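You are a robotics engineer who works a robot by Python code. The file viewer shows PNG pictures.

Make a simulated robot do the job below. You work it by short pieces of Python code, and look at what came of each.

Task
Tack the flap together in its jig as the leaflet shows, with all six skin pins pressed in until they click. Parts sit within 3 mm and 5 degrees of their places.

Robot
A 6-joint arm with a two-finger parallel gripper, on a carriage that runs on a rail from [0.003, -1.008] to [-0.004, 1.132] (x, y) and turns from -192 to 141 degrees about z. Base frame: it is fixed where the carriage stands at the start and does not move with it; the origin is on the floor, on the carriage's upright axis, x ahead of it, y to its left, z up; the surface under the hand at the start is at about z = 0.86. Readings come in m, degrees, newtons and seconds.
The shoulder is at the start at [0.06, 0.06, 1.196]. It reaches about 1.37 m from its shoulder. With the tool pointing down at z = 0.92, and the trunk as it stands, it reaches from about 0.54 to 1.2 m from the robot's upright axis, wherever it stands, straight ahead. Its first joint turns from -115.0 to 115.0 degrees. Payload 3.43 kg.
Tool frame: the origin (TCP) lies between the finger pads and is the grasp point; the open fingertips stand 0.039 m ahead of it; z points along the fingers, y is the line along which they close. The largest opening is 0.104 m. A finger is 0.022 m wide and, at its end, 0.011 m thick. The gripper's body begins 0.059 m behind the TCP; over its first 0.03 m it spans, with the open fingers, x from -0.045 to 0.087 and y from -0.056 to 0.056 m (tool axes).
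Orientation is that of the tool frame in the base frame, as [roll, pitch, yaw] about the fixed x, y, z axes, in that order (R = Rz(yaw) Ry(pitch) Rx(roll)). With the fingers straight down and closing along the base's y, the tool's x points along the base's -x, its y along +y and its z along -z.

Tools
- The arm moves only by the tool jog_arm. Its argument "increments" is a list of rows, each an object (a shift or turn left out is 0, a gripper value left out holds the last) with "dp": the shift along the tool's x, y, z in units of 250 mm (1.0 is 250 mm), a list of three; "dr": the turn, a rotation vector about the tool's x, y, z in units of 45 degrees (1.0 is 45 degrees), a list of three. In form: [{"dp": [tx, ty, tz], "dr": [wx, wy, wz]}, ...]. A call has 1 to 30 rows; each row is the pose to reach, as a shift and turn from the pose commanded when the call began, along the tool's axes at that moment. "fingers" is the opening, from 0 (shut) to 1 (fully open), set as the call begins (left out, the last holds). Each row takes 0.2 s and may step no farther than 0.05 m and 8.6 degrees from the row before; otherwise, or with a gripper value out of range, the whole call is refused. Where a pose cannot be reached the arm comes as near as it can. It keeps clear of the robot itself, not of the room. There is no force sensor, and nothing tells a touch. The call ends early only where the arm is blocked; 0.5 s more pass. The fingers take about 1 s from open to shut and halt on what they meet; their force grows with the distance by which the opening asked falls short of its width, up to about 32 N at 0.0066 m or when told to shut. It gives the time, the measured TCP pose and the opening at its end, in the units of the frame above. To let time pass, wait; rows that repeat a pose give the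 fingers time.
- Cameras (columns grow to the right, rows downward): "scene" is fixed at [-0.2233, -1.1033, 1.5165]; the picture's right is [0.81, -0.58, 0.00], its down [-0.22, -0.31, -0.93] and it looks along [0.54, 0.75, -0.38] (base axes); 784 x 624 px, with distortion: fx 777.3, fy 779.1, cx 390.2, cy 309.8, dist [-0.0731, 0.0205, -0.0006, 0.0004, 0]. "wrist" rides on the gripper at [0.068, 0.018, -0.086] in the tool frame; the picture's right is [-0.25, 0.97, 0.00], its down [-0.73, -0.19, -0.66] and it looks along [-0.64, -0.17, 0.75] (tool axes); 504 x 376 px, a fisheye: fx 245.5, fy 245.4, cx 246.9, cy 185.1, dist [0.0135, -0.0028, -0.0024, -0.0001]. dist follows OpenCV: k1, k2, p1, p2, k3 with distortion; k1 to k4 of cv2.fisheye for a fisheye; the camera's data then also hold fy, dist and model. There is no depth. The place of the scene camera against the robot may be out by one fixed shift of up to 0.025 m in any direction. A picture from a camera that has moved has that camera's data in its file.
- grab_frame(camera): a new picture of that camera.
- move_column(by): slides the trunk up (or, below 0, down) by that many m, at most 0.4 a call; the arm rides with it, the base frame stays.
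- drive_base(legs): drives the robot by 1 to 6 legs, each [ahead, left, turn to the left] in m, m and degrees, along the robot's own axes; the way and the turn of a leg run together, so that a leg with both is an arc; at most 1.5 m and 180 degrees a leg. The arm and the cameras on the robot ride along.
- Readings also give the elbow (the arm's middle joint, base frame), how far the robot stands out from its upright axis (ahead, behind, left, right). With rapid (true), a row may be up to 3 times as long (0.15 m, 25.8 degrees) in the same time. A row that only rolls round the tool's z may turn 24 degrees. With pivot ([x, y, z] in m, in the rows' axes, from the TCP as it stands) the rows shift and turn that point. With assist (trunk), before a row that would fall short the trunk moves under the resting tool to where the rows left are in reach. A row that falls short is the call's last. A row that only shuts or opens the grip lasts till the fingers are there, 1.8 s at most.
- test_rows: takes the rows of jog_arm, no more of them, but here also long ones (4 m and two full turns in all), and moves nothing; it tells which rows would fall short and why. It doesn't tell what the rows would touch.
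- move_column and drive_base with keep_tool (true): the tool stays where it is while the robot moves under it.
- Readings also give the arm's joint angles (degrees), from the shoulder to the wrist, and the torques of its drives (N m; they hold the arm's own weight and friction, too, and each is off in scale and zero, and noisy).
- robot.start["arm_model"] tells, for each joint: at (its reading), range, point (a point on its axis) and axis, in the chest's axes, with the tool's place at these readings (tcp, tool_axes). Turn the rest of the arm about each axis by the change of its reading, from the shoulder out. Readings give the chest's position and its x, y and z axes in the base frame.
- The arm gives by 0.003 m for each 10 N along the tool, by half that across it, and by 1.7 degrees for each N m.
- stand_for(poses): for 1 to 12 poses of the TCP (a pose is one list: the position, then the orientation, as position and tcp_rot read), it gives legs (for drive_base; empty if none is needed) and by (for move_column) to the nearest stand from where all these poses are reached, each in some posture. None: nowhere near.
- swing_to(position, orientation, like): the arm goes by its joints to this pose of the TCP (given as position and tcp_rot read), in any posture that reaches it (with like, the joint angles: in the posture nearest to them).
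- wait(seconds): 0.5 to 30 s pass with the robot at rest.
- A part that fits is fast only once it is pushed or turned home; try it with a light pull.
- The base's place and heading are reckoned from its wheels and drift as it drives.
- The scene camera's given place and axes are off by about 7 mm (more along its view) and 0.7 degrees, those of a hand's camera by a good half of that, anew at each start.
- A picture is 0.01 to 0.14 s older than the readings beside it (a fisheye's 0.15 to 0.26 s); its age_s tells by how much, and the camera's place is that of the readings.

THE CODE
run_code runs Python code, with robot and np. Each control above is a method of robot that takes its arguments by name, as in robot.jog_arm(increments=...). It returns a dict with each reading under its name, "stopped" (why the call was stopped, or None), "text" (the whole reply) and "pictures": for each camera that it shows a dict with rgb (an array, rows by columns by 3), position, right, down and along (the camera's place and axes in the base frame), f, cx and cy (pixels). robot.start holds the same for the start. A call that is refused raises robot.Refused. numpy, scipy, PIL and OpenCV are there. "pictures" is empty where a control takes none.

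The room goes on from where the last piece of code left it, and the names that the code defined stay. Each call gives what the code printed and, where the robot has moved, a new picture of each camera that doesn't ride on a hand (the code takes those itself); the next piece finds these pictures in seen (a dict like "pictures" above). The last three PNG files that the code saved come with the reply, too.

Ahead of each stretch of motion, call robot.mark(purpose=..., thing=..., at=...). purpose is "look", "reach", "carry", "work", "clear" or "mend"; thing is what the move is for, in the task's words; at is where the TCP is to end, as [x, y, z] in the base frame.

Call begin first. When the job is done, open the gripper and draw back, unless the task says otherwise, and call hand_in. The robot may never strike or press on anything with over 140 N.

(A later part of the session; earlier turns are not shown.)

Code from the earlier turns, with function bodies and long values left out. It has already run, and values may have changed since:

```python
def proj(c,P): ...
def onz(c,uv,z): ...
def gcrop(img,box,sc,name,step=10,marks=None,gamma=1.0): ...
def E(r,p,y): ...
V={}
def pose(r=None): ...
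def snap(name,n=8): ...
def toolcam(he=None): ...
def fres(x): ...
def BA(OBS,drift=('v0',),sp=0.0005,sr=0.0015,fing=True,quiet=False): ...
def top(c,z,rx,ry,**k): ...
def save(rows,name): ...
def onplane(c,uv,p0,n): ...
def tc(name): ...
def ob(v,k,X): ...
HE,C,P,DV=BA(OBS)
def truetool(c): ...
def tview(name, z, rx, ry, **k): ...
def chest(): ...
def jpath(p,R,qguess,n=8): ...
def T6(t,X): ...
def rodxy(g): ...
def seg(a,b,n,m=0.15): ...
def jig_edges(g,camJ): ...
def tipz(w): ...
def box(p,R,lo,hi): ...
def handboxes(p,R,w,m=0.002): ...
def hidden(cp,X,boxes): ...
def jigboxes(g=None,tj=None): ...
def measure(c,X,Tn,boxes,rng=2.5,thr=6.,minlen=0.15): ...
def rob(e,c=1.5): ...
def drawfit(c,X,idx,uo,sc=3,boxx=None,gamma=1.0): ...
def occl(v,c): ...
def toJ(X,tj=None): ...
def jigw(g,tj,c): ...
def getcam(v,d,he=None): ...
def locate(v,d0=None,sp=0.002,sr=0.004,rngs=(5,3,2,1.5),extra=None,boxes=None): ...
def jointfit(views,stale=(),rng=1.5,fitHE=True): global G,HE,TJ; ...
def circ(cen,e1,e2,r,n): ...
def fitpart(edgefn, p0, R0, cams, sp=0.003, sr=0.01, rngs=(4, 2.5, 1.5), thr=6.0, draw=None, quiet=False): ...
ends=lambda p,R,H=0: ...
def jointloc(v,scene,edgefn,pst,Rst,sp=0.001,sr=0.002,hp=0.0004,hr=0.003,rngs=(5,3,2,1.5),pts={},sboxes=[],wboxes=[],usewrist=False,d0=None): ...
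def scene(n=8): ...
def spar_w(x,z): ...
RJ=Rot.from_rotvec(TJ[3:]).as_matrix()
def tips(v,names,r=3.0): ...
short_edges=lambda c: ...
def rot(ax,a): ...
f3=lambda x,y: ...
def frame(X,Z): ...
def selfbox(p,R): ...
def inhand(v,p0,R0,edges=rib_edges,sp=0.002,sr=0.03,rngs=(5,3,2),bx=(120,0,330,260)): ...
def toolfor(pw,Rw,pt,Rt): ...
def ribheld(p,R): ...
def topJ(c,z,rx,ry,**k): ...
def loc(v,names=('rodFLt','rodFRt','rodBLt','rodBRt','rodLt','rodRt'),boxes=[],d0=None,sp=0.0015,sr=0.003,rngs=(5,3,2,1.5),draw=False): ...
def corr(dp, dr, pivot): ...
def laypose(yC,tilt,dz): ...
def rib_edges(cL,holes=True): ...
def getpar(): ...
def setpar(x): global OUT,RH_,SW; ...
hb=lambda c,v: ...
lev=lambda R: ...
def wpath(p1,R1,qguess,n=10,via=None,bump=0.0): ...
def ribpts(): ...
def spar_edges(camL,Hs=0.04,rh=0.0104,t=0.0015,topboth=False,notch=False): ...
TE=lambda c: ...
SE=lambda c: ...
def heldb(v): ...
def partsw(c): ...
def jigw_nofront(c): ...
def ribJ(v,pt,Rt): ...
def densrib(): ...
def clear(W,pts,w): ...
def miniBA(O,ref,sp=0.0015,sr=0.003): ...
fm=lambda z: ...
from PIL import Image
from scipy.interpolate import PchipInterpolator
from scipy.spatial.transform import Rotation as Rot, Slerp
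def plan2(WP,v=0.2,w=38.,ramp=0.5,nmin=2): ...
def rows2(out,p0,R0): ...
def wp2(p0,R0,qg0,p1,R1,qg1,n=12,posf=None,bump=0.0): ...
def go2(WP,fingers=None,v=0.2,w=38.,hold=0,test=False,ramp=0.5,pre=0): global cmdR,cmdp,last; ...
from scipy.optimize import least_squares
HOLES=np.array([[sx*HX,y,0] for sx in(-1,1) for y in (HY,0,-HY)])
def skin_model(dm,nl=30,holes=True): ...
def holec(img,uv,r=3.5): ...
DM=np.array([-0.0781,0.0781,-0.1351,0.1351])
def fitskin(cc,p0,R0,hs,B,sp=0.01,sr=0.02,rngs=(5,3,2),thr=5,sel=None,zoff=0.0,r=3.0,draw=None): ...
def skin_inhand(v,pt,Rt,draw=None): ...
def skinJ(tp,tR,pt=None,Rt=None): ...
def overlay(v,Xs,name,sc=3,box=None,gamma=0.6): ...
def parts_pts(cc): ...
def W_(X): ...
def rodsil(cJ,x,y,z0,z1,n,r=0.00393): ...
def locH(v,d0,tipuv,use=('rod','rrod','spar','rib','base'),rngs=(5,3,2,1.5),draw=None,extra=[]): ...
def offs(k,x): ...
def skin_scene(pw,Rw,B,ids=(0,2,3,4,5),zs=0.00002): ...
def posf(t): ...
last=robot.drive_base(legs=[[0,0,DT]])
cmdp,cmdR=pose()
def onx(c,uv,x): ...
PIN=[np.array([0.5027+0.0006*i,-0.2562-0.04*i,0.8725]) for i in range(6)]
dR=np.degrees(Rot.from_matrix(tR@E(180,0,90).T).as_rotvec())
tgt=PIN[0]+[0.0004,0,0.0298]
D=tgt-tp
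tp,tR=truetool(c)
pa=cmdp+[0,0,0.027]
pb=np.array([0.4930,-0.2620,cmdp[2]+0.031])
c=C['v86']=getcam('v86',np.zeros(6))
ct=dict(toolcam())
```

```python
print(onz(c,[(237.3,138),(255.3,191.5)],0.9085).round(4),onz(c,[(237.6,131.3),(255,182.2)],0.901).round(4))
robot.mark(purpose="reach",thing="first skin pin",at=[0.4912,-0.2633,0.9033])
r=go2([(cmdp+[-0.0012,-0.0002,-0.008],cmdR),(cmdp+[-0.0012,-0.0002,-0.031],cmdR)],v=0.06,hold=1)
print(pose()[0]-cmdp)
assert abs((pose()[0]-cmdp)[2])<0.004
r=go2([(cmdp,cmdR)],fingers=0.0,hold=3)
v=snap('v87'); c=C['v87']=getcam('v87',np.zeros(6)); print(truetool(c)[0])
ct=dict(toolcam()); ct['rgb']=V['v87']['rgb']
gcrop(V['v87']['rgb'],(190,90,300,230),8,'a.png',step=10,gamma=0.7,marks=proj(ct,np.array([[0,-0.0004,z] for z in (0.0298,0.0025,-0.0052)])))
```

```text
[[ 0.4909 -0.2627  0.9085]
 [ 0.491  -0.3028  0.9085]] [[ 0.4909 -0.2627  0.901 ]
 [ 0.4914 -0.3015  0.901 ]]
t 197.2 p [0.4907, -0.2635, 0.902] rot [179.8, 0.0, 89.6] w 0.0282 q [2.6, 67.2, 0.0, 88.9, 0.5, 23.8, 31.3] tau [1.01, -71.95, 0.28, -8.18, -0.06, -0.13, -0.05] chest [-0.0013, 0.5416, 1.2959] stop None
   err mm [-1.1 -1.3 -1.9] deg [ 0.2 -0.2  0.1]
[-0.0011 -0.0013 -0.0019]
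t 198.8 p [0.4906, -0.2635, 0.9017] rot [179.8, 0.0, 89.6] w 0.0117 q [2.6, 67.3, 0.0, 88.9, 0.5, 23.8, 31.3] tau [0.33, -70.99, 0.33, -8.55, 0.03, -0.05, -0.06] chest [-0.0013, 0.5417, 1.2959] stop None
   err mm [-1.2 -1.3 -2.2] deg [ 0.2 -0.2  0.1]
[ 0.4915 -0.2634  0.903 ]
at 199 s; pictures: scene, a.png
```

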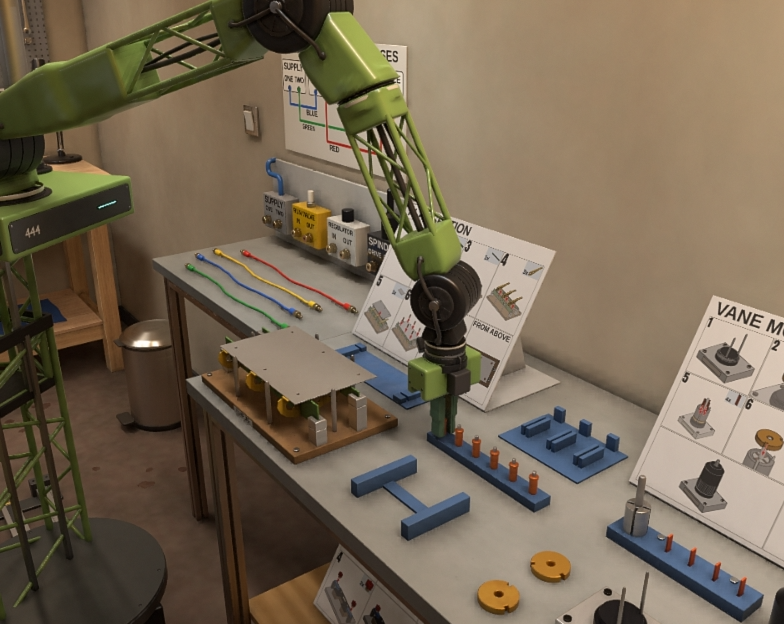

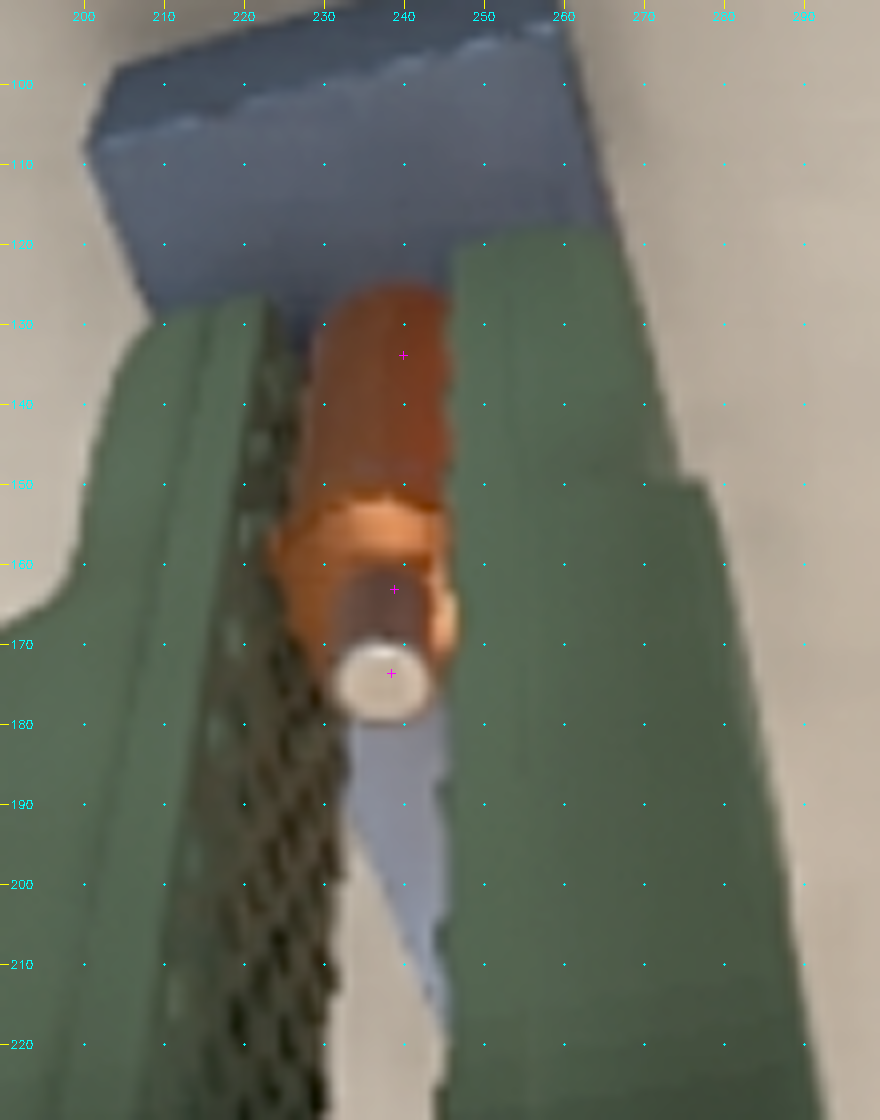

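```python
cmdR=E(180,0,90); cmdp=pose()[0]-np.array([0,-0.0005,0.0012])
pickcmd=[cmdp.copy()]
HW=W_(HOLES+[0.0106,-0.008,0.0719]); print(HW)
def spl(K,n=30):
    K=np.array(K); sk=np.r_[0,np.cumsum(np.linalg.norm(np.diff(K,axis=0),axis=1))]; pc=PchipInterpolator(sk,K)
    return [(pc(t*sk[-1]),cmdR) for t in np.arange(1,n+1)/n]
def carry_path(h,zc=1.022,zh=1.000):
    a=cmdp.copy(); d=h-a; d[2]=0; u=d/np.linalg.norm(d)
    return spl([a,a+[0,0,0.022],a+[0,0,0.05]+u*0.004,np.r_[(a+u*0.035)[:2],zc-0.022],np.r_[(a+u*0.09)[:2],zc],np.r_[(h-u*0.035)[:2],zc-0.004],np.r_[h[:2],zh]],40)
W6=carry_path(HW[0])
robot.mark(purpose="carry",thing="first skin pin",at=(HW[0]+[0,0,0.03]).round(4).tolist())
r=go2(W6,v=0.2,ramp=0.8,hold=3)
v=snap('v88'); c=C['v88']=getcam('v88',np.zeros(6)); print(truetool(c)[0])
Image.fromarray(V['v88']['rgb']).resize((1512,1128),Image.LANCZOS).save('b.png')
gcrop(V['v88']['rgb'],(205,85,275,185),12,'a.png',step=10,gamma=0.8,marks=proj(c,HW[[0]]))
```

```text
[[ 0.3094  0.0989  0.9442]
 [ 0.3099 -0.0111  0.9442]
 [ 0.3104 -0.1211  0.9441]
 [ 0.4254  0.0994  0.9445]
 [ 0.4259 -0.0106  0.9445]
 [ 0.4264 -0.1206  0.9444]]
t 202.9 p [0.3141, 0.1005, 1.0005] rot [-180.0, 0.0, 89.6] w 0.0117 q [-1.8, 53.7, 0.0, 144.8, 0.0, -18.4, 36.2] tau [0.64, -53.74, 0.19, 3.34, 0.13, 0.08, -0.04] chest [-0.0012, 0.5417, 1.2959] stop None
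   err mm [4.7 1.6 0.5] deg [ 0.   0.  -0.4]
[0.3135 0.0998 1.0017]
at 203 s; pictures: scene, b.png, a.png
```

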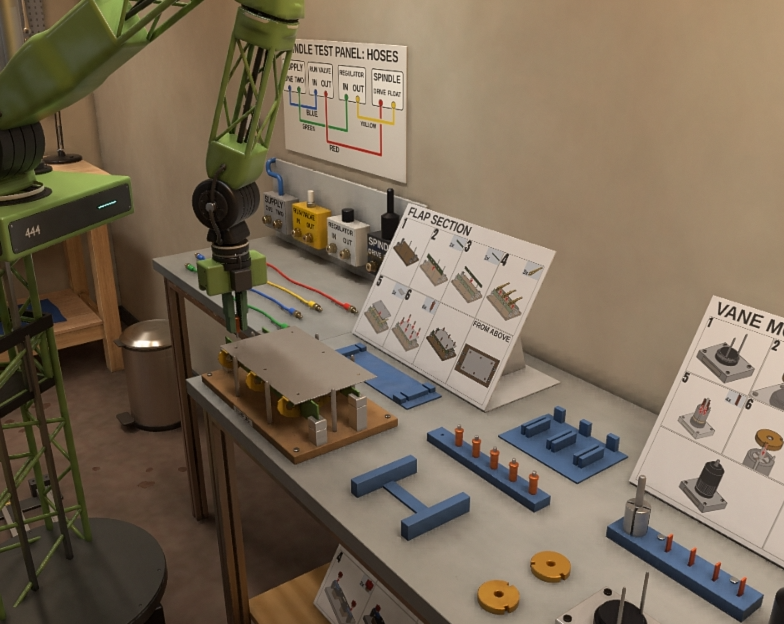

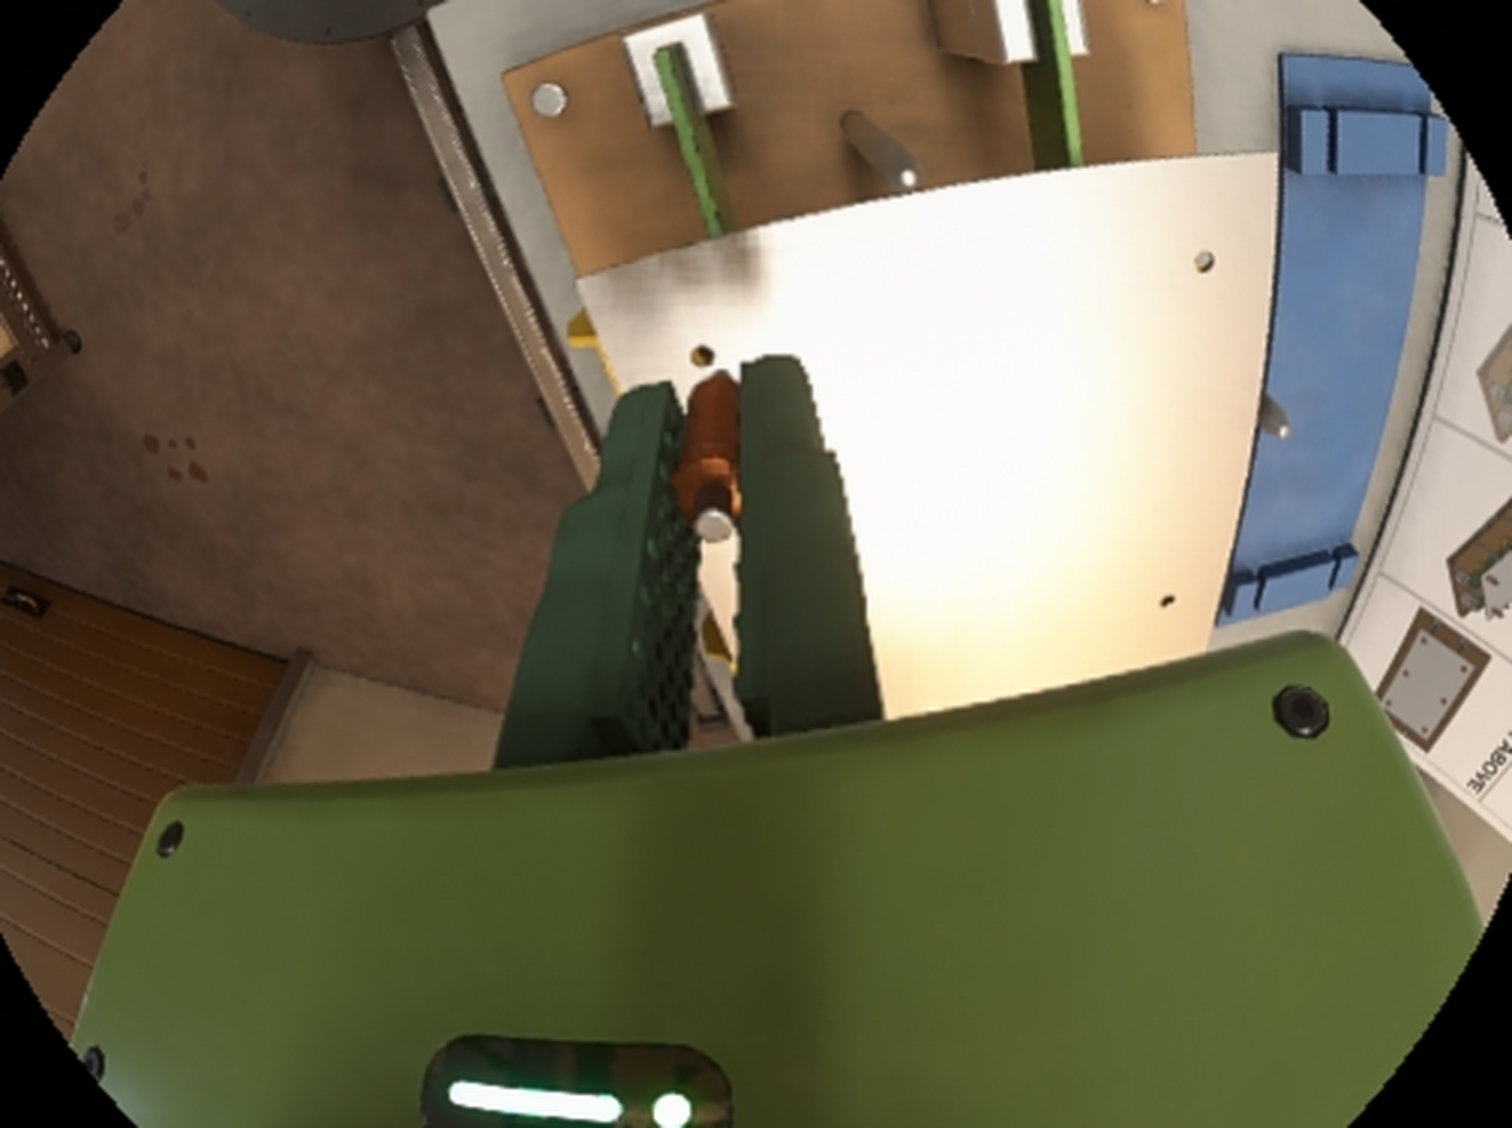

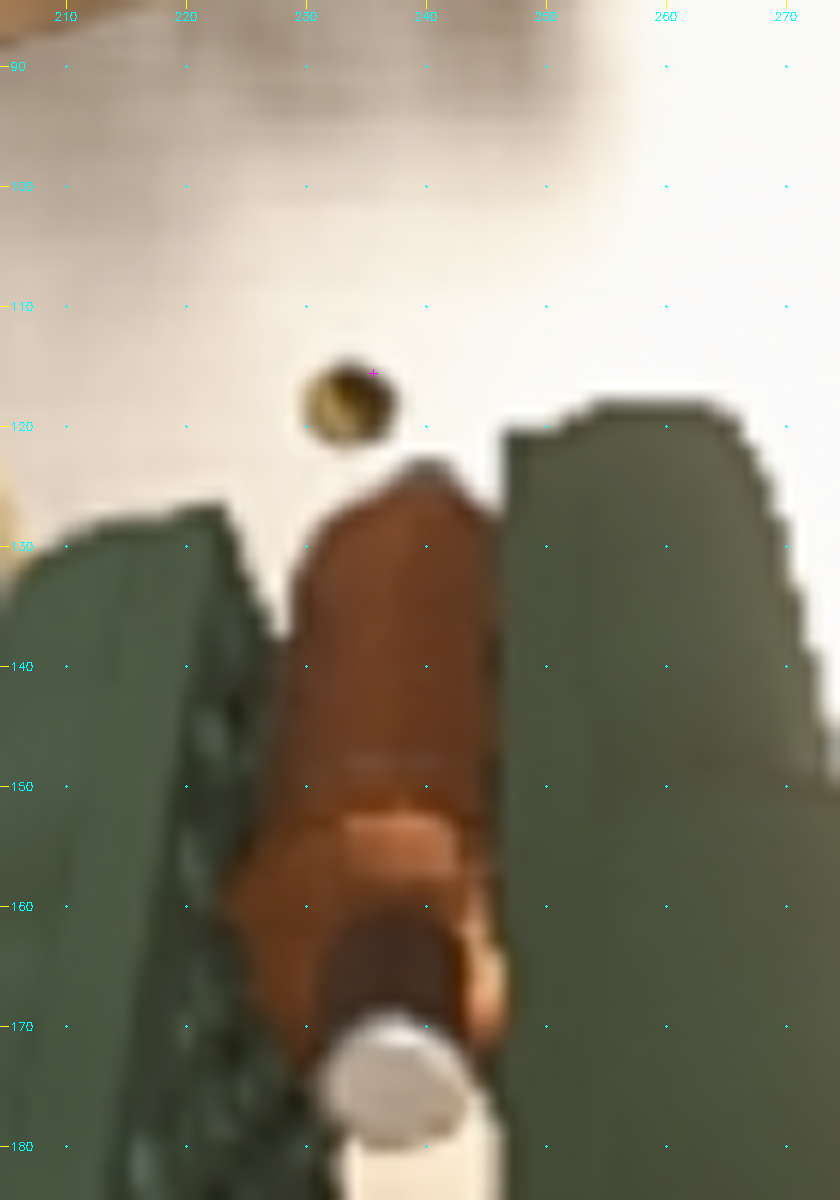

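```python
cmdR=E(180,0,89.5); cmdp=pose()[0]-np.array([0,0,0.0008])
def tcam(v): 
    c=dict(toolcam()); c['rgb']=V[v]['rgb']; return c
def hole_edge(c,p,R,ids,B):
    X=[];T=[]
    for i in ids:
        a,b=circ(HOLES[i],np.array([1.,0,0]),np.array([0,1.,0]),0.0025,14); X.append(a);T.append(b)
    return np.vstack(X),np.vstack(T)
def skin_tool(v,ids,init=None,sp=0.003,draw=None):
    """skin top-face pose in the tool frame of view v"""
    c=tcam(v); tp,tR=truetool(getcam(v,np.zeros(6)))
    if init is None: p0=tR.T@(W_([0.0106,-0.008,0.0719])[0]+OFFJ-tp); R0=tR.T@RJ
    else: p0,R0=init
    B=handboxes(np.zeros(3),np.eye(3),V[v]['gw'],0.0015)+[(np.zeros(3),np.eye(3),np.array([-0.007,-0.007,-0.006]),np.array([0.007,0.007,0.03]))]
    for (x_,y_) in [(-0.073,0.0554),(-0.073,-0.0632),(0.0942,0.0554),(0.0942,-0.0632),(0.0006,0.1325),(0.0006,-0.1484)]:
        B.append((p0+R0@np.array([x_-0.0106,y_+0.008,0]),R0,np.array([-0.007,-0.007,-0.002]),np.array([0.007,0.007,0.009])))
    for i in PLACED: B.append((p0+R0@HOLES[i],R0,np.array([-0.009,-0.009,0]),np.array([0.009,0.009,0.038])))
    X,T=skin_model(DM,60); x=np.zeros(6)
    def PR(x): return p0+x[:3],Rot.from_rotvec(x[3:6]).as_matrix()@R0
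    Xh,Th=hole_edge(c,p0,R0,ids,B)
    for it,rng in enumerate((7,4,2.5,2,1.5)):
        p,R=PR(x); XX,TT=(X,T) if it<2 else (np.vstack([X,Xh]),np.vstack([T,Th]))
        idx,uo,n=measure(c,XX@R.T+p,TT@R.T,B,rng=rng,thr=6)
        wt=np.where(idx>=len(X),1/0.3,1/0.45)
        def f(x):
            p,R=PR(x); return np.r_[((proj(c,XX[idx]@R.T+p)-uo)*n).sum(1)*wt,x[:3]/sp,x[3:]/0.015]
        o=least_squares(f,x,loss='soft_l1',x_scale=1e-3); x=o.x
    p,R=PR(x); sd=np.sqrt(np.diag(np.linalg.inv(o.jac.T@o.jac)))
    print(v,'n',len(idx),'hole pts',(idx>=len(X)).sum(),'res',np.median(np.abs(o.fun[:len(idx)]/wt)).round(2),'d',(x[:3]*1000).round(1),np.degrees(x[3:]).round(2),'sd',(sd[:3]*1000).round(2),'normal',(R[:,2]).round(4))
    if draw: overlay(c,[(XX[idx]@R.T+p,(255,0,0))],draw,3,(0,0,504,280),gamma=1.0)
    return p,R
PLACED=[]; OFFJ=np.zeros(3)
ps,Rs=skin_tool('v88',[0,3,4],draw='a.png')
ct=tcam('v88')
h0=ps+Rs@HOLES[0]; print('hole in tool',h0*1000,proj(ct,h0[None]),holec(V['v88']['rgb'],(233.6,118.2),5.5))
print('button',onz(ct,[(237.4,175.0)],-0.0055)*1000)
for z in (0.040,0.042,0.044): print('tip',z,onz(ct,[(240,123.6)],z)*1000)
print('body bottom rim near',onz(ct,[(238,125.2)],0.0295)*1000)
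```

```text
v88 n 114 hole pts 42 res 0.13 d [-1.  -1.  -1.1] [-0.69  0.13 -0.39] sd [0.08 0.1  0.31] normal [-0.0038 -0.0138 -0.9999]
hole in tool [-2.3664 -5.889  56.8746] [[233.5908 118.6054]] [233.8813 118.2834]
button [[-0.3717 -0.9662 -5.5   ]]
tip 0.04 [[ 1.2024 -0.2741 40.    ]]
tip 0.042 [[ 0.2343 -0.5766 42.    ]]
tip 0.044 [[-0.7339 -0.8792 44.    ]]
body bottom rim near [[ 5.6236  0.0294 29.5   ]]
at 203 s; pictures: a.png
```

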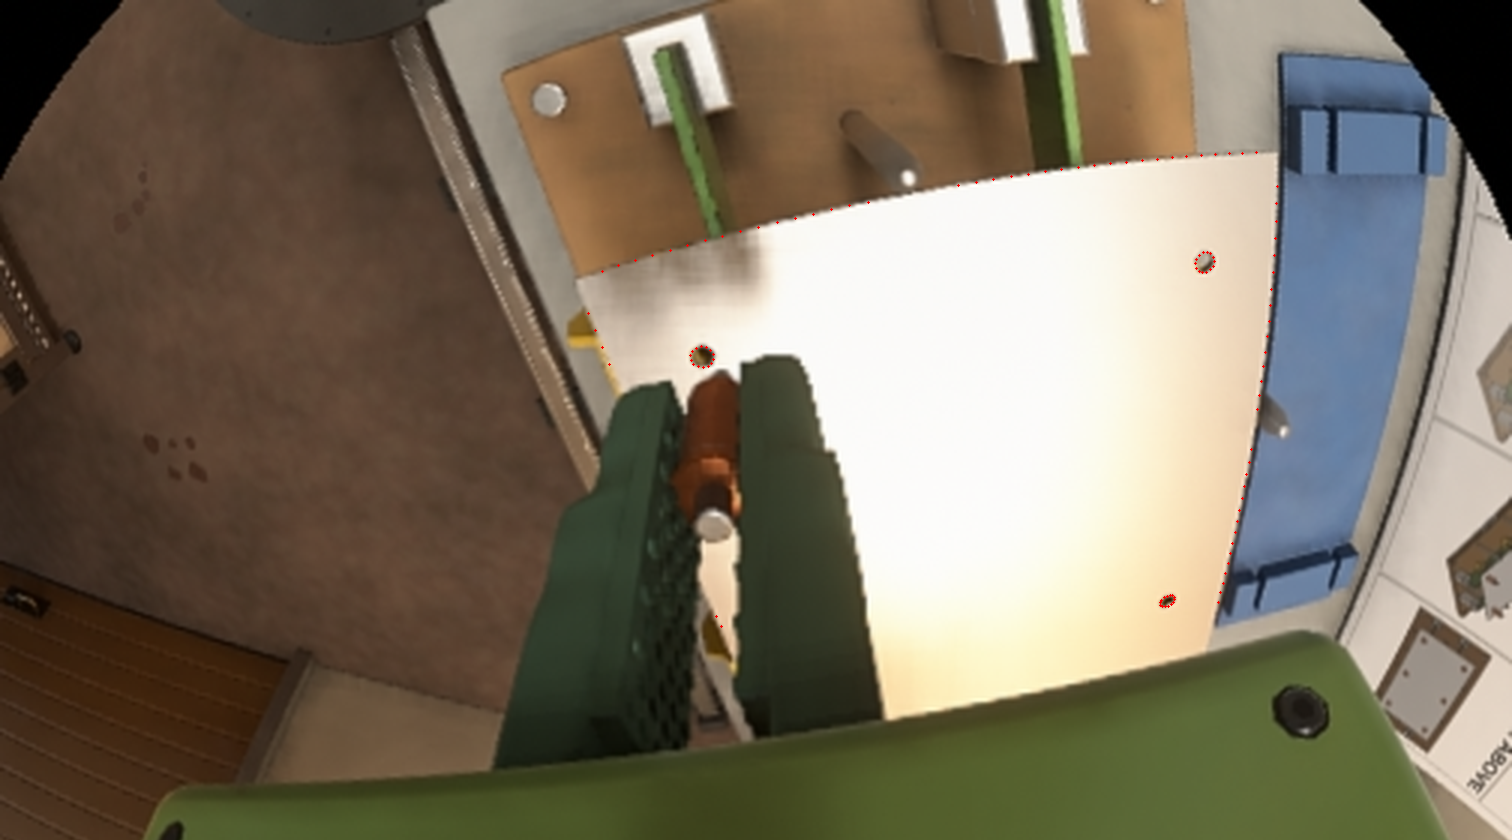

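```python
TIP=np.array([0.0001,-0.0006,0.042])
def step_tool(d,**k):
    return go2([(cmdp+cmdR@np.array(d),cmdR)],**k)
D=h0-TIP-[0,0,0.003]
r=go2([(cmdp+cmdR@(D*[0.85,0.85,0.5]),cmdR),(cmdp+cmdR@D,cmdR)],v=0.03,hold=3)
v=snap('v89')
ps,Rs=skin_tool('v89',[3,4],init=(ps-D,Rs))
ct=tcam('v89'); h0=ps+Rs@HOLES[0]; print('hole in tool',h0*1000,'off',(h0-TIP)*1000)
gcrop(V['v89']['rgb'],(220,105,260,145),22,'a.png',step=10,gamma=0.8,marks=proj(ct,np.vstack([circ(h0,Rs[:,0],Rs[:,1],0.0025,10)[0],TIP])))
```

```text
t 204.6 p [0.3083, 0.0979, 0.9888] rot [-180.0, 0.0, 89.6] w 0.0117 q [-1.1, 55.1, 0.0, 144.7, 0.0, -19.7, 35.5] tau [0.52, -54.36, 0.26, 3.54, 0.07, 0.07, -0.04] chest [-0.0013, 0.5417, 1.2959] stop None
   err mm [-0.5 -0.2  1. ] deg [0.  0.  0.1]
v89 n 80 hole pts 14 res 0.13 d [-0.3 -0.   0.1] [-0.   -0.06 -0.07] sd [0.09 0.17 0.65] normal [-0.0028 -0.0139 -0.9999]
hole in tool [-0.298  -0.7652 45.2425] off [-0.398  -0.1652  3.2425]
at 205 s; pictures: scene, a.png
```

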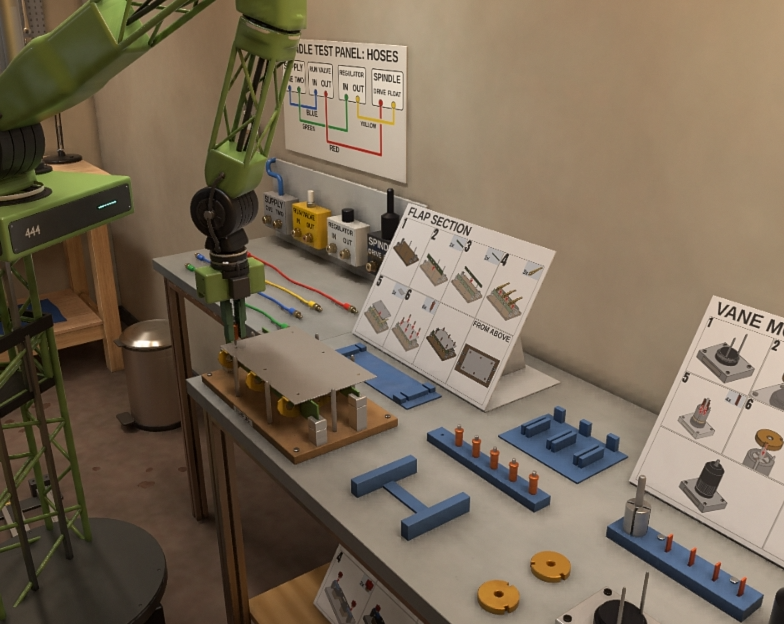

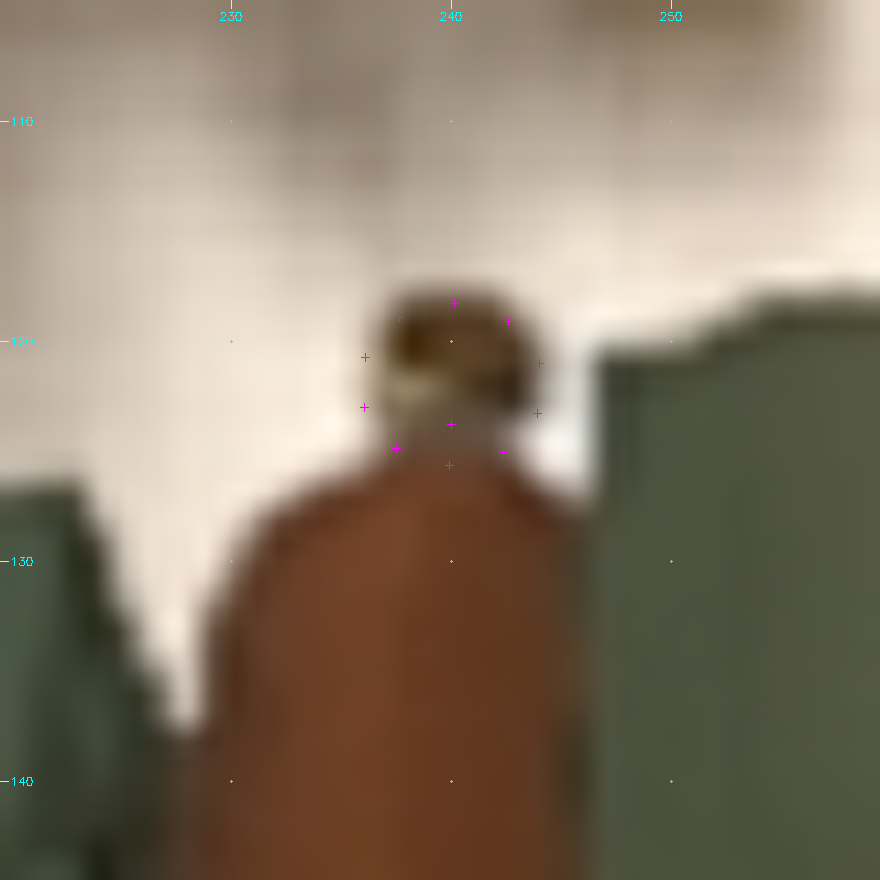

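```python
robot.mark(purpose="work",thing="first skin pin",at=(cmdp-[0,0,0.016]).round(4).tolist())
z_ref=pose()[0][2]; tau0=np.array(last['joint torques'])
r=step_tool([0,0,0.018],v=0.025,hold=3)
v=snap('v90')
ps,Rs=skin_tool('v90',[3,4],init=(ps-[0,0,0.015],Rs))
ct=tcam('v90'); h0=ps+Rs@HOLES[0]; print('hole in tool',h0*1000,'travel',(z_ref-pose()[0][2])*1000,'dtau',np.array(last['joint torques'])-tau0)
gcrop(V['v90']['rgb'],(205,100,275,190),12,'a.png',step=10,gamma=0.8,marks=proj(ct,np.vstack([circ(h0,Rs[:,0],Rs[:,1],0.0055,16)[0]])))
gcrop(scene()['rgb'],(205,300,305,380),12,'b.png',step=10)
```

```text
t 206.7 p [0.3072, 0.0983, 0.9756] rot [-180.0, 0.0, 89.6] w 0.0117 q [-1.1, 56.7, 0.0, 144.3, 0.0, -21.0, 35.6] tau [0.79, -50.05, 0.48, 2.84, 0.05, 0.02, 0.02] chest [-0.0014, 0.5419, 1.2959] stop None
   err mm [-1.6  0.2  5.8] deg [0.  0.  0.1]
v90 n 72 hole pts 12 res 0.13 d [ 0.3 -0.2  0.1] [ 0.08 -0.1   0.21] sd [0.1  0.2  0.61] normal [-0.0009 -0.0125 -0.9999]
hole in tool [ 0.1772 -0.6213 30.4699] travel 13.199999999999989 dtau [ 0.27  4.31  0.22 -0.7  -0.02 -0.05  0.06]
at 207 s; pictures: scene, a.png, b.png
```

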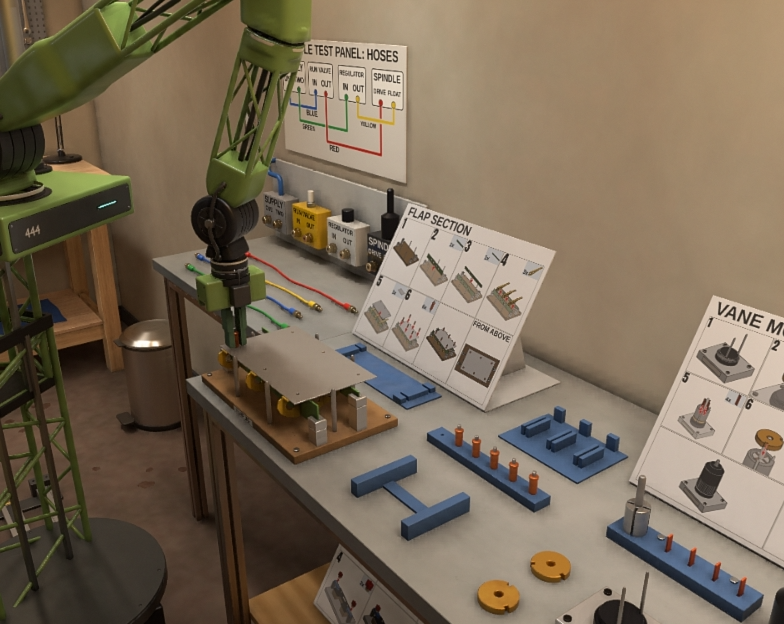

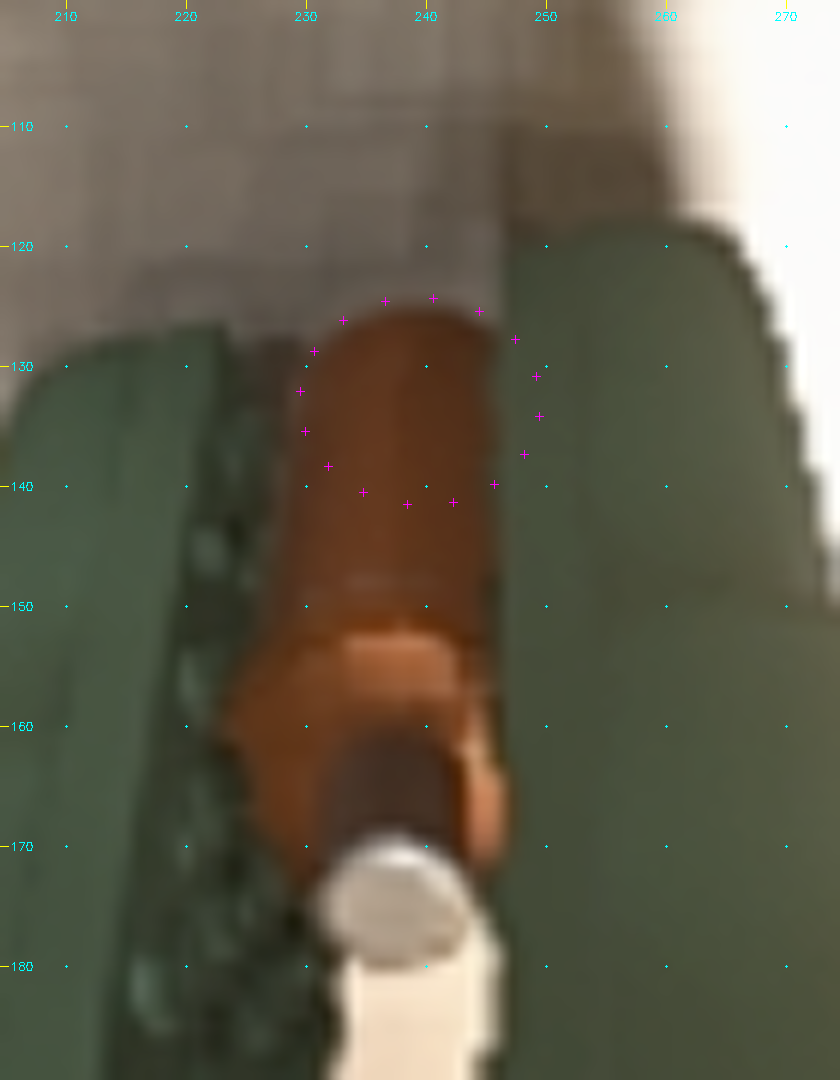

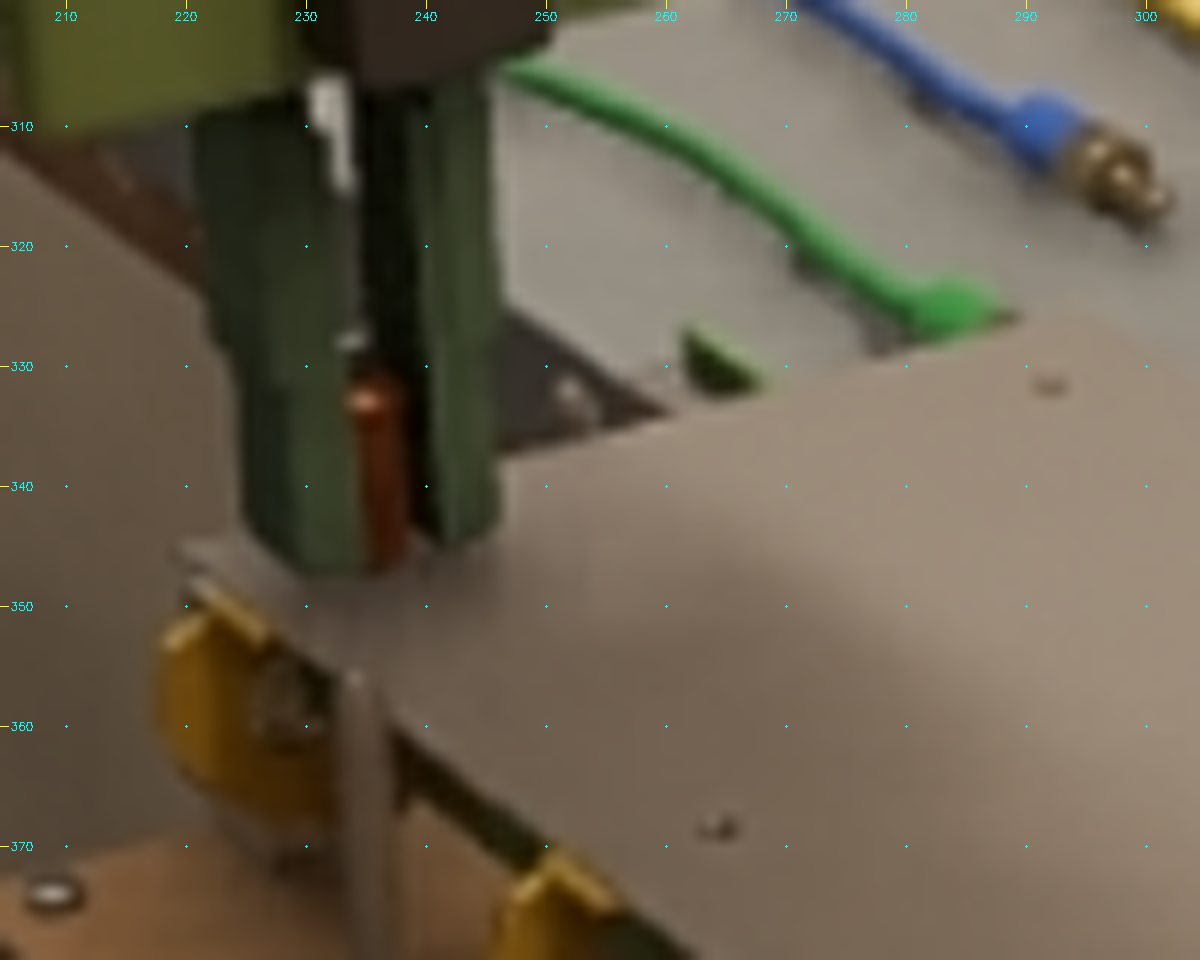

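```python
r=step_tool([0,0,0.005],v=0.02,hold=3)
v=snap('v91')
ps,Rs=skin_tool('v91',[3,4],init=(ps,Rs))
ct=tcam('v91'); h0=ps+Rs@HOLES[0]; print('hole in tool',h0*1000,'travel',(z_ref-pose()[0][2])*1000,'dtau',np.array(last['joint torques'])-tau0)
def flow(a,b,box):
    import cv2
    g=lambda k:(V[k]['rgb'] if isinstance(k,str) else k).astype(np.float32).mean(2)
    x0,y0,x1,y1=box; A=g(a);B=g(b)
    w=np.array([[1,0,x0],[0,1,y0]],np.float32)
    try:
        cc,w=cv2.findTransformECC(A[y0:y1,x0:x1].copy(),B,w,cv2.MOTION_TRANSLATION,(3,200,1e-6),None,1)
    except Exception as e: return None
    return np.round([w[0,2]-x0,w[1,2]-y0,cc],2)
for nm,bx in {'post':(200,0,250,48),'rod':(290,45,315,68),'hole3':(392,75,418,100),'skin corner':(180,80,205,105),'button':(230,165,245,183)}.items(): print(nm,flow('v90','v91',bx))
gcrop(V['v91']['rgb'],(205,100,275,190),12,'a.png',step=10,gamma=0.8,marks=proj(ct,np.vstack([circ(h0,Rs[:,0],Rs[:,1],0.0055,16)[0]])))
```

```text
t 208.0 p [0.3077, 0.0994, 0.9725] rot [179.9, 0.0, 89.6] w 0.0117 q [-1.1, 57.0, 0.0, 144.3, -0.2, -21.3, 35.7] tau [0.5, -45.92, 0.39, 1.8, 0.11, 0.19, -0.09] chest [-0.0016, 0.5421, 1.296] stop None
   err mm [-1.1  1.3  7.7] deg [-0.  -0.1  0.1]
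v91 n 72 hole pts 12 res 0.14 d [ 0.1 -0.1 -2.1] [-0.08 -0.05  0.09] sd [0.08 0.15 0.49] normal [-0.0001 -0.0139 -0.9999]
hole in tool [ 0.3483 -0.5888 28.5507] travel 16.299999999999983 dtau [-0.02  8.44  0.13 -1.74  0.04  0.12 -0.05]
post [ 0.17 -0.1   0.99]
rod [ 0.17 -0.46  0.98]
hole3 [0.62 0.64 0.99]
skin corner [-0.22  0.51  0.97]
button [-0.01  0.12  1.  ]
at 208 s; pictures: scene, a.png
```

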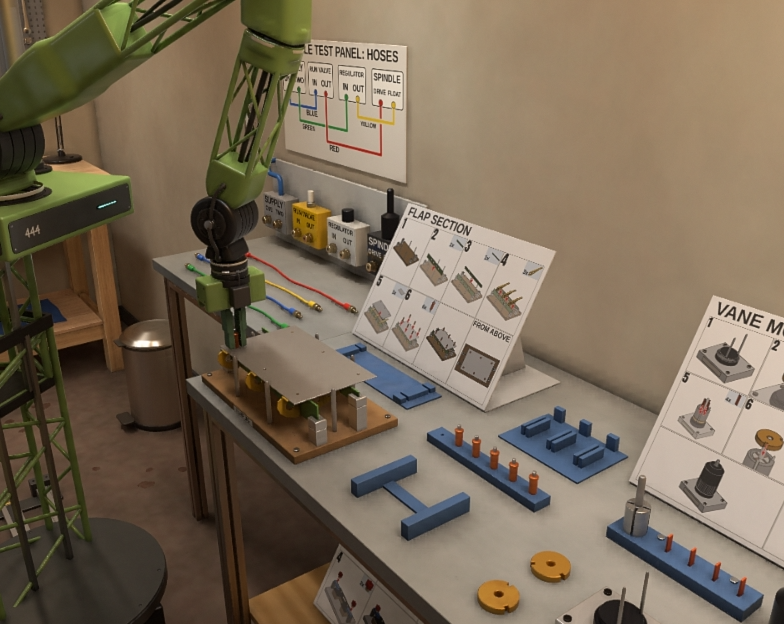

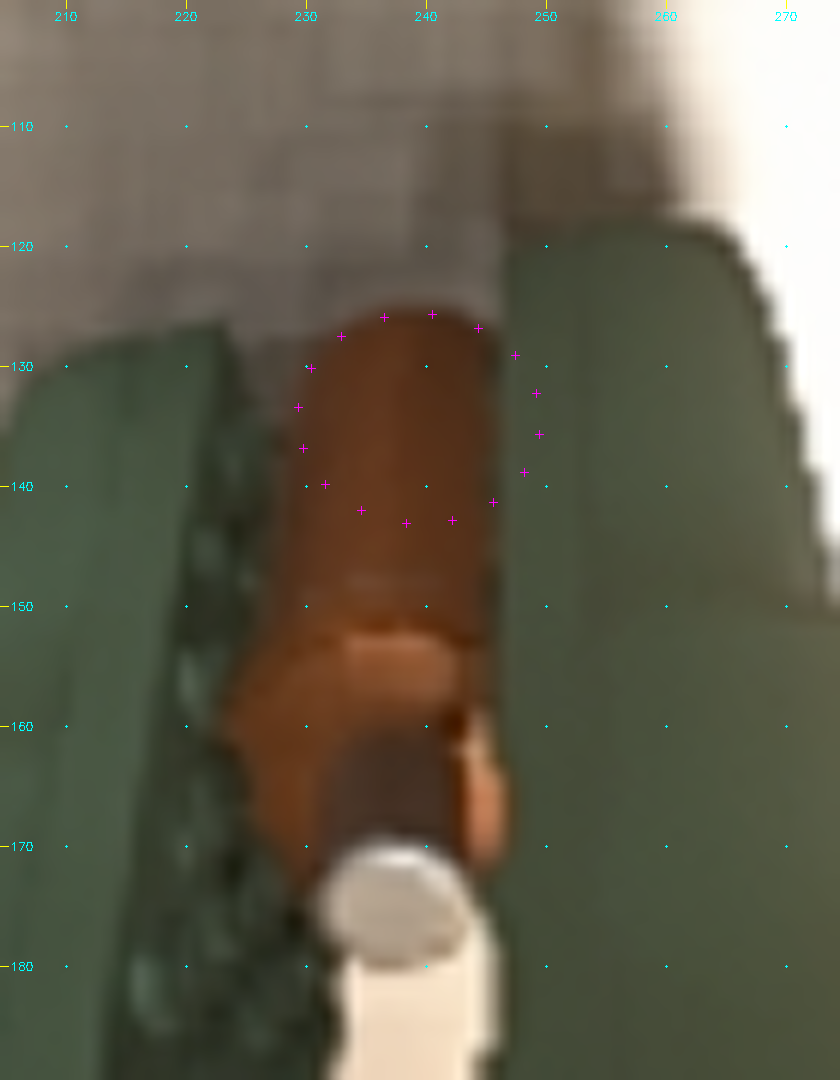

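```python
r=step_tool([0,0,-0.0100],v=0.03,hold=3)
v=snap('v92')
ps2,Rs2=skin_tool('v92',[3,4],init=(ps,Rs))
ct=tcam('v92'); h0=ps2+Rs2@HOLES[0]; print('hole in tool',h0*1000,'travel',(z_ref-pose()[0][2])*1000,'dtau',np.array(last['joint torques'])-tau0)
for nm,bx in {'post':(200,0,250,48),'rod':(290,45,315,68),'hole3':(392,75,418,100),'skin corner':(180,80,205,105),'button':(230,165,245,183)}.items(): print(nm,flow('v91','v92',bx))
Image.fromarray(np.vstack([V['v91']['rgb'][:200,100:],V['v92']['rgb'][:200,100:]])).resize((1212,1200),Image.LANCZOS).save('a.png')
gcrop(scene()['rgb'],(205,300,305,380),12,'b.png',step=10)
```

```text
t 209.5 p [0.3072, 0.0981, 0.9754] rot [-180.0, -0.1, 89.6] w 0.0117 q [-1.1, 56.6, 0.0, 144.3, -0.1, -20.8, 35.6] tau [1.36, -54.84, 0.39, 3.96, 0.07, -0.12, -0.01] chest [-0.0012, 0.5417, 1.2959] stop None
   err mm [-1.6  0.   0.6] deg [ 0.1 -0.   0.1]
v92 n 73 hole pts 12 res 0.15 d [0.1 0.1 1.4] [ 0.51  0.46 -0.05] sd [0.08 0.15 0.49] normal [-0.0081 -0.005  -1.    ]
hole in tool [ 0.3593 -0.5809 28.5872] travel 13.399999999999967 dtau [ 0.84 -0.48  0.13  0.42  0.   -0.19  0.03]
post [ 0.39 -0.46  0.98]
rod [-0.12 -0.56  0.98]
hole3 [-0.63 -1.79  0.99]
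skin corner [ 1.24 -0.23  0.97]
button [-0.03 -0.24  0.99]
at 210 s; pictures: scene, a.png, b.png
```

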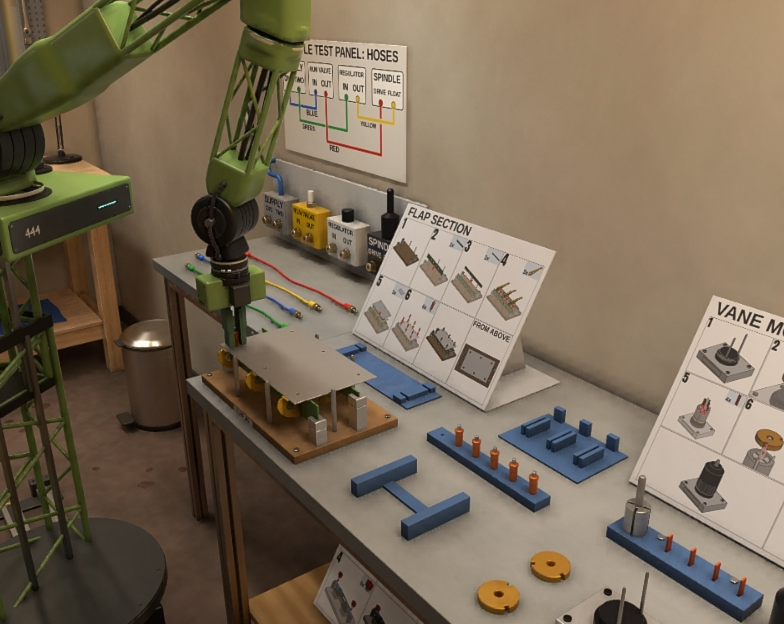

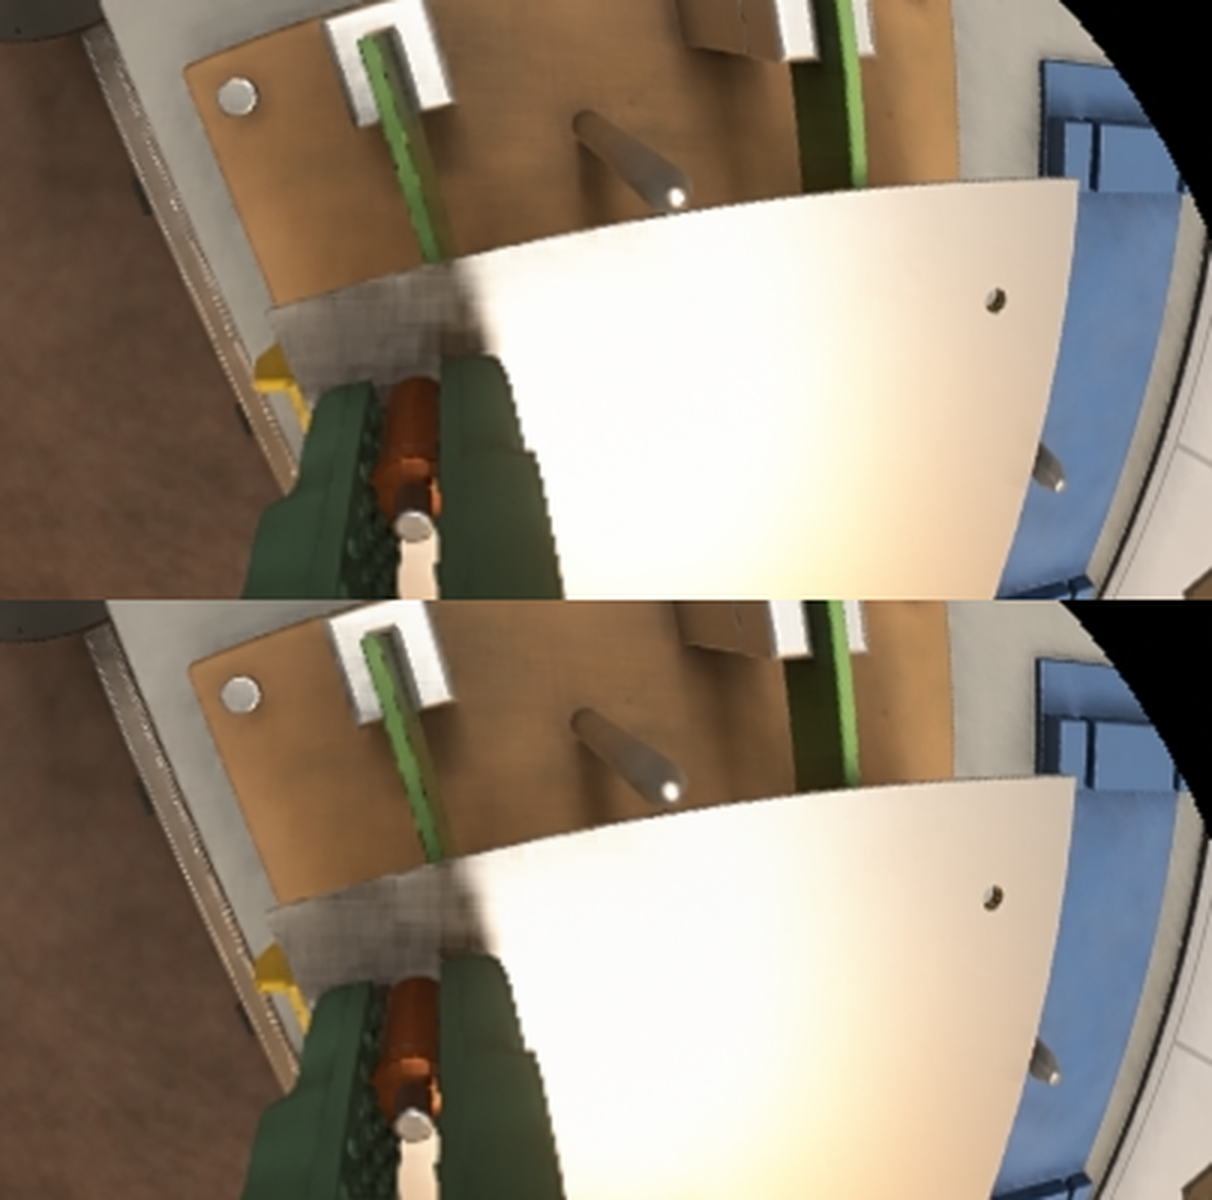

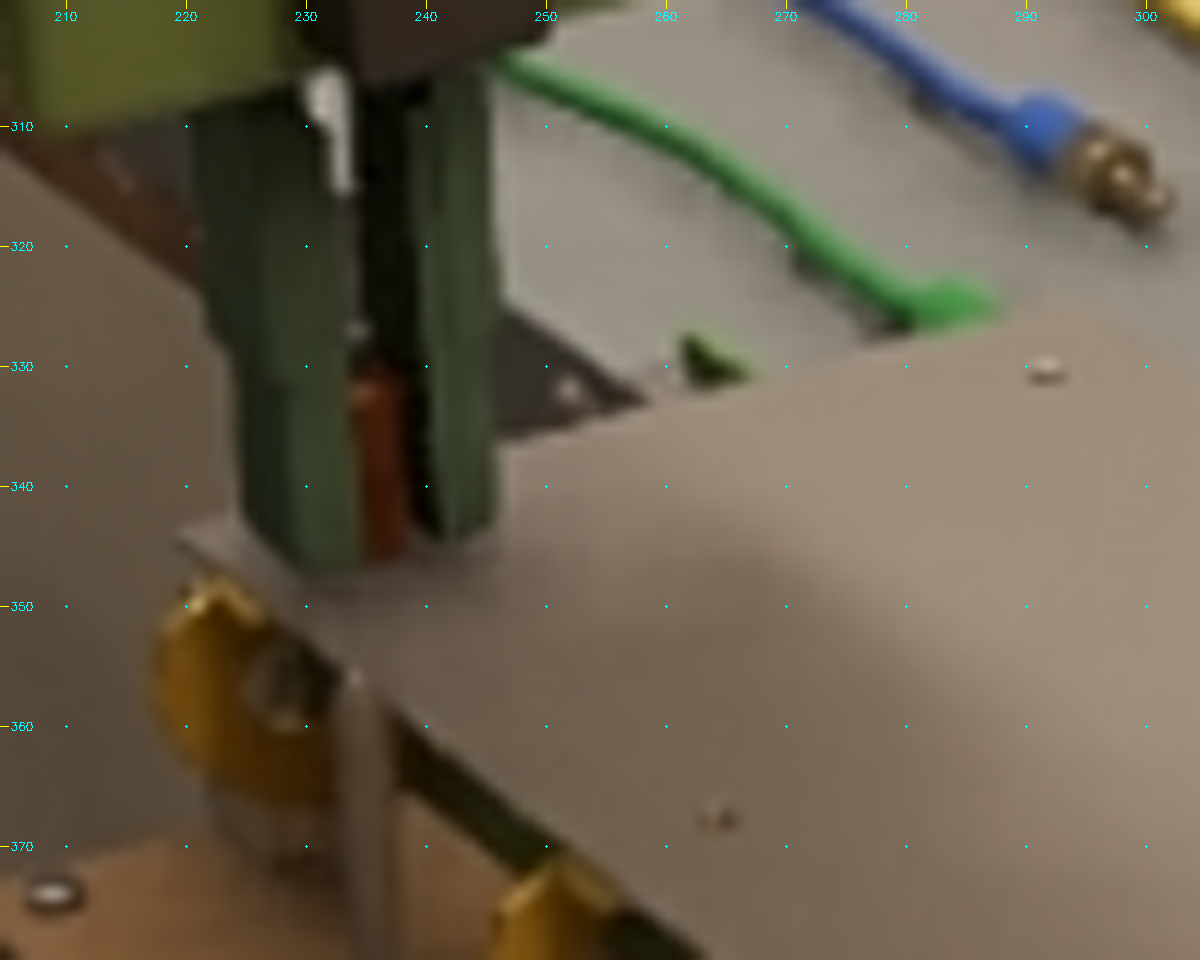

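```python
r=step_tool([0,0,0.0052],v=0.02,hold=1)
print('travel',(z_ref-pose()[0][2])*1000)
PLACED=[0]
pu=cmdp+[0,0,0.045]
robot.mark(purpose="clear",thing="first skin pin",at=pu.round(4).tolist())
r=go2([(pu,cmdR)],fingers=0.21,v=0.1,pre=2,hold=1)
v=snap('v93')
gcrop(scene()['rgb'],(205,290,305,380),12,'b.png',step=10)
Image.fromarray(V['v93']['rgb']).resize((1512,1128),Image.LANCZOS).save('a.png')
```

```text
t 210.4 p [0.307, 0.0989, 0.9723] rot [-180.0, 0.0, 89.6] w 0.0117 q [-1.1, 56.9, 0.0, 144.2, 0.0, -21.1, 35.5] tau [0.91, -50.88, 0.38, 3.81, 0.09, 0.03, -0.05] chest [-0.0014, 0.5418, 1.2961] stop None
   err mm [-1.8  0.8  2.7] deg [0.  0.  0.1]
travel 16.499999999999957
t 212.4 p [0.3089, 0.0968, 1.0178] rot [-180.0, 0.0, 89.6] w 0.0215 q [-1.1, 51.9, 0.0, 145.2, 0.0, -17.1, 35.5] tau [0.4, -51.61, 0.59, 2.62, 0.08, 0.02, -0.02] chest [-0.0014, 0.5419, 1.2959] stop None
   err mm [ 0.1 -1.3  3.2] deg [0.  0.  0.1]
at 212 s; pictures: scene, b.png, a.png
```

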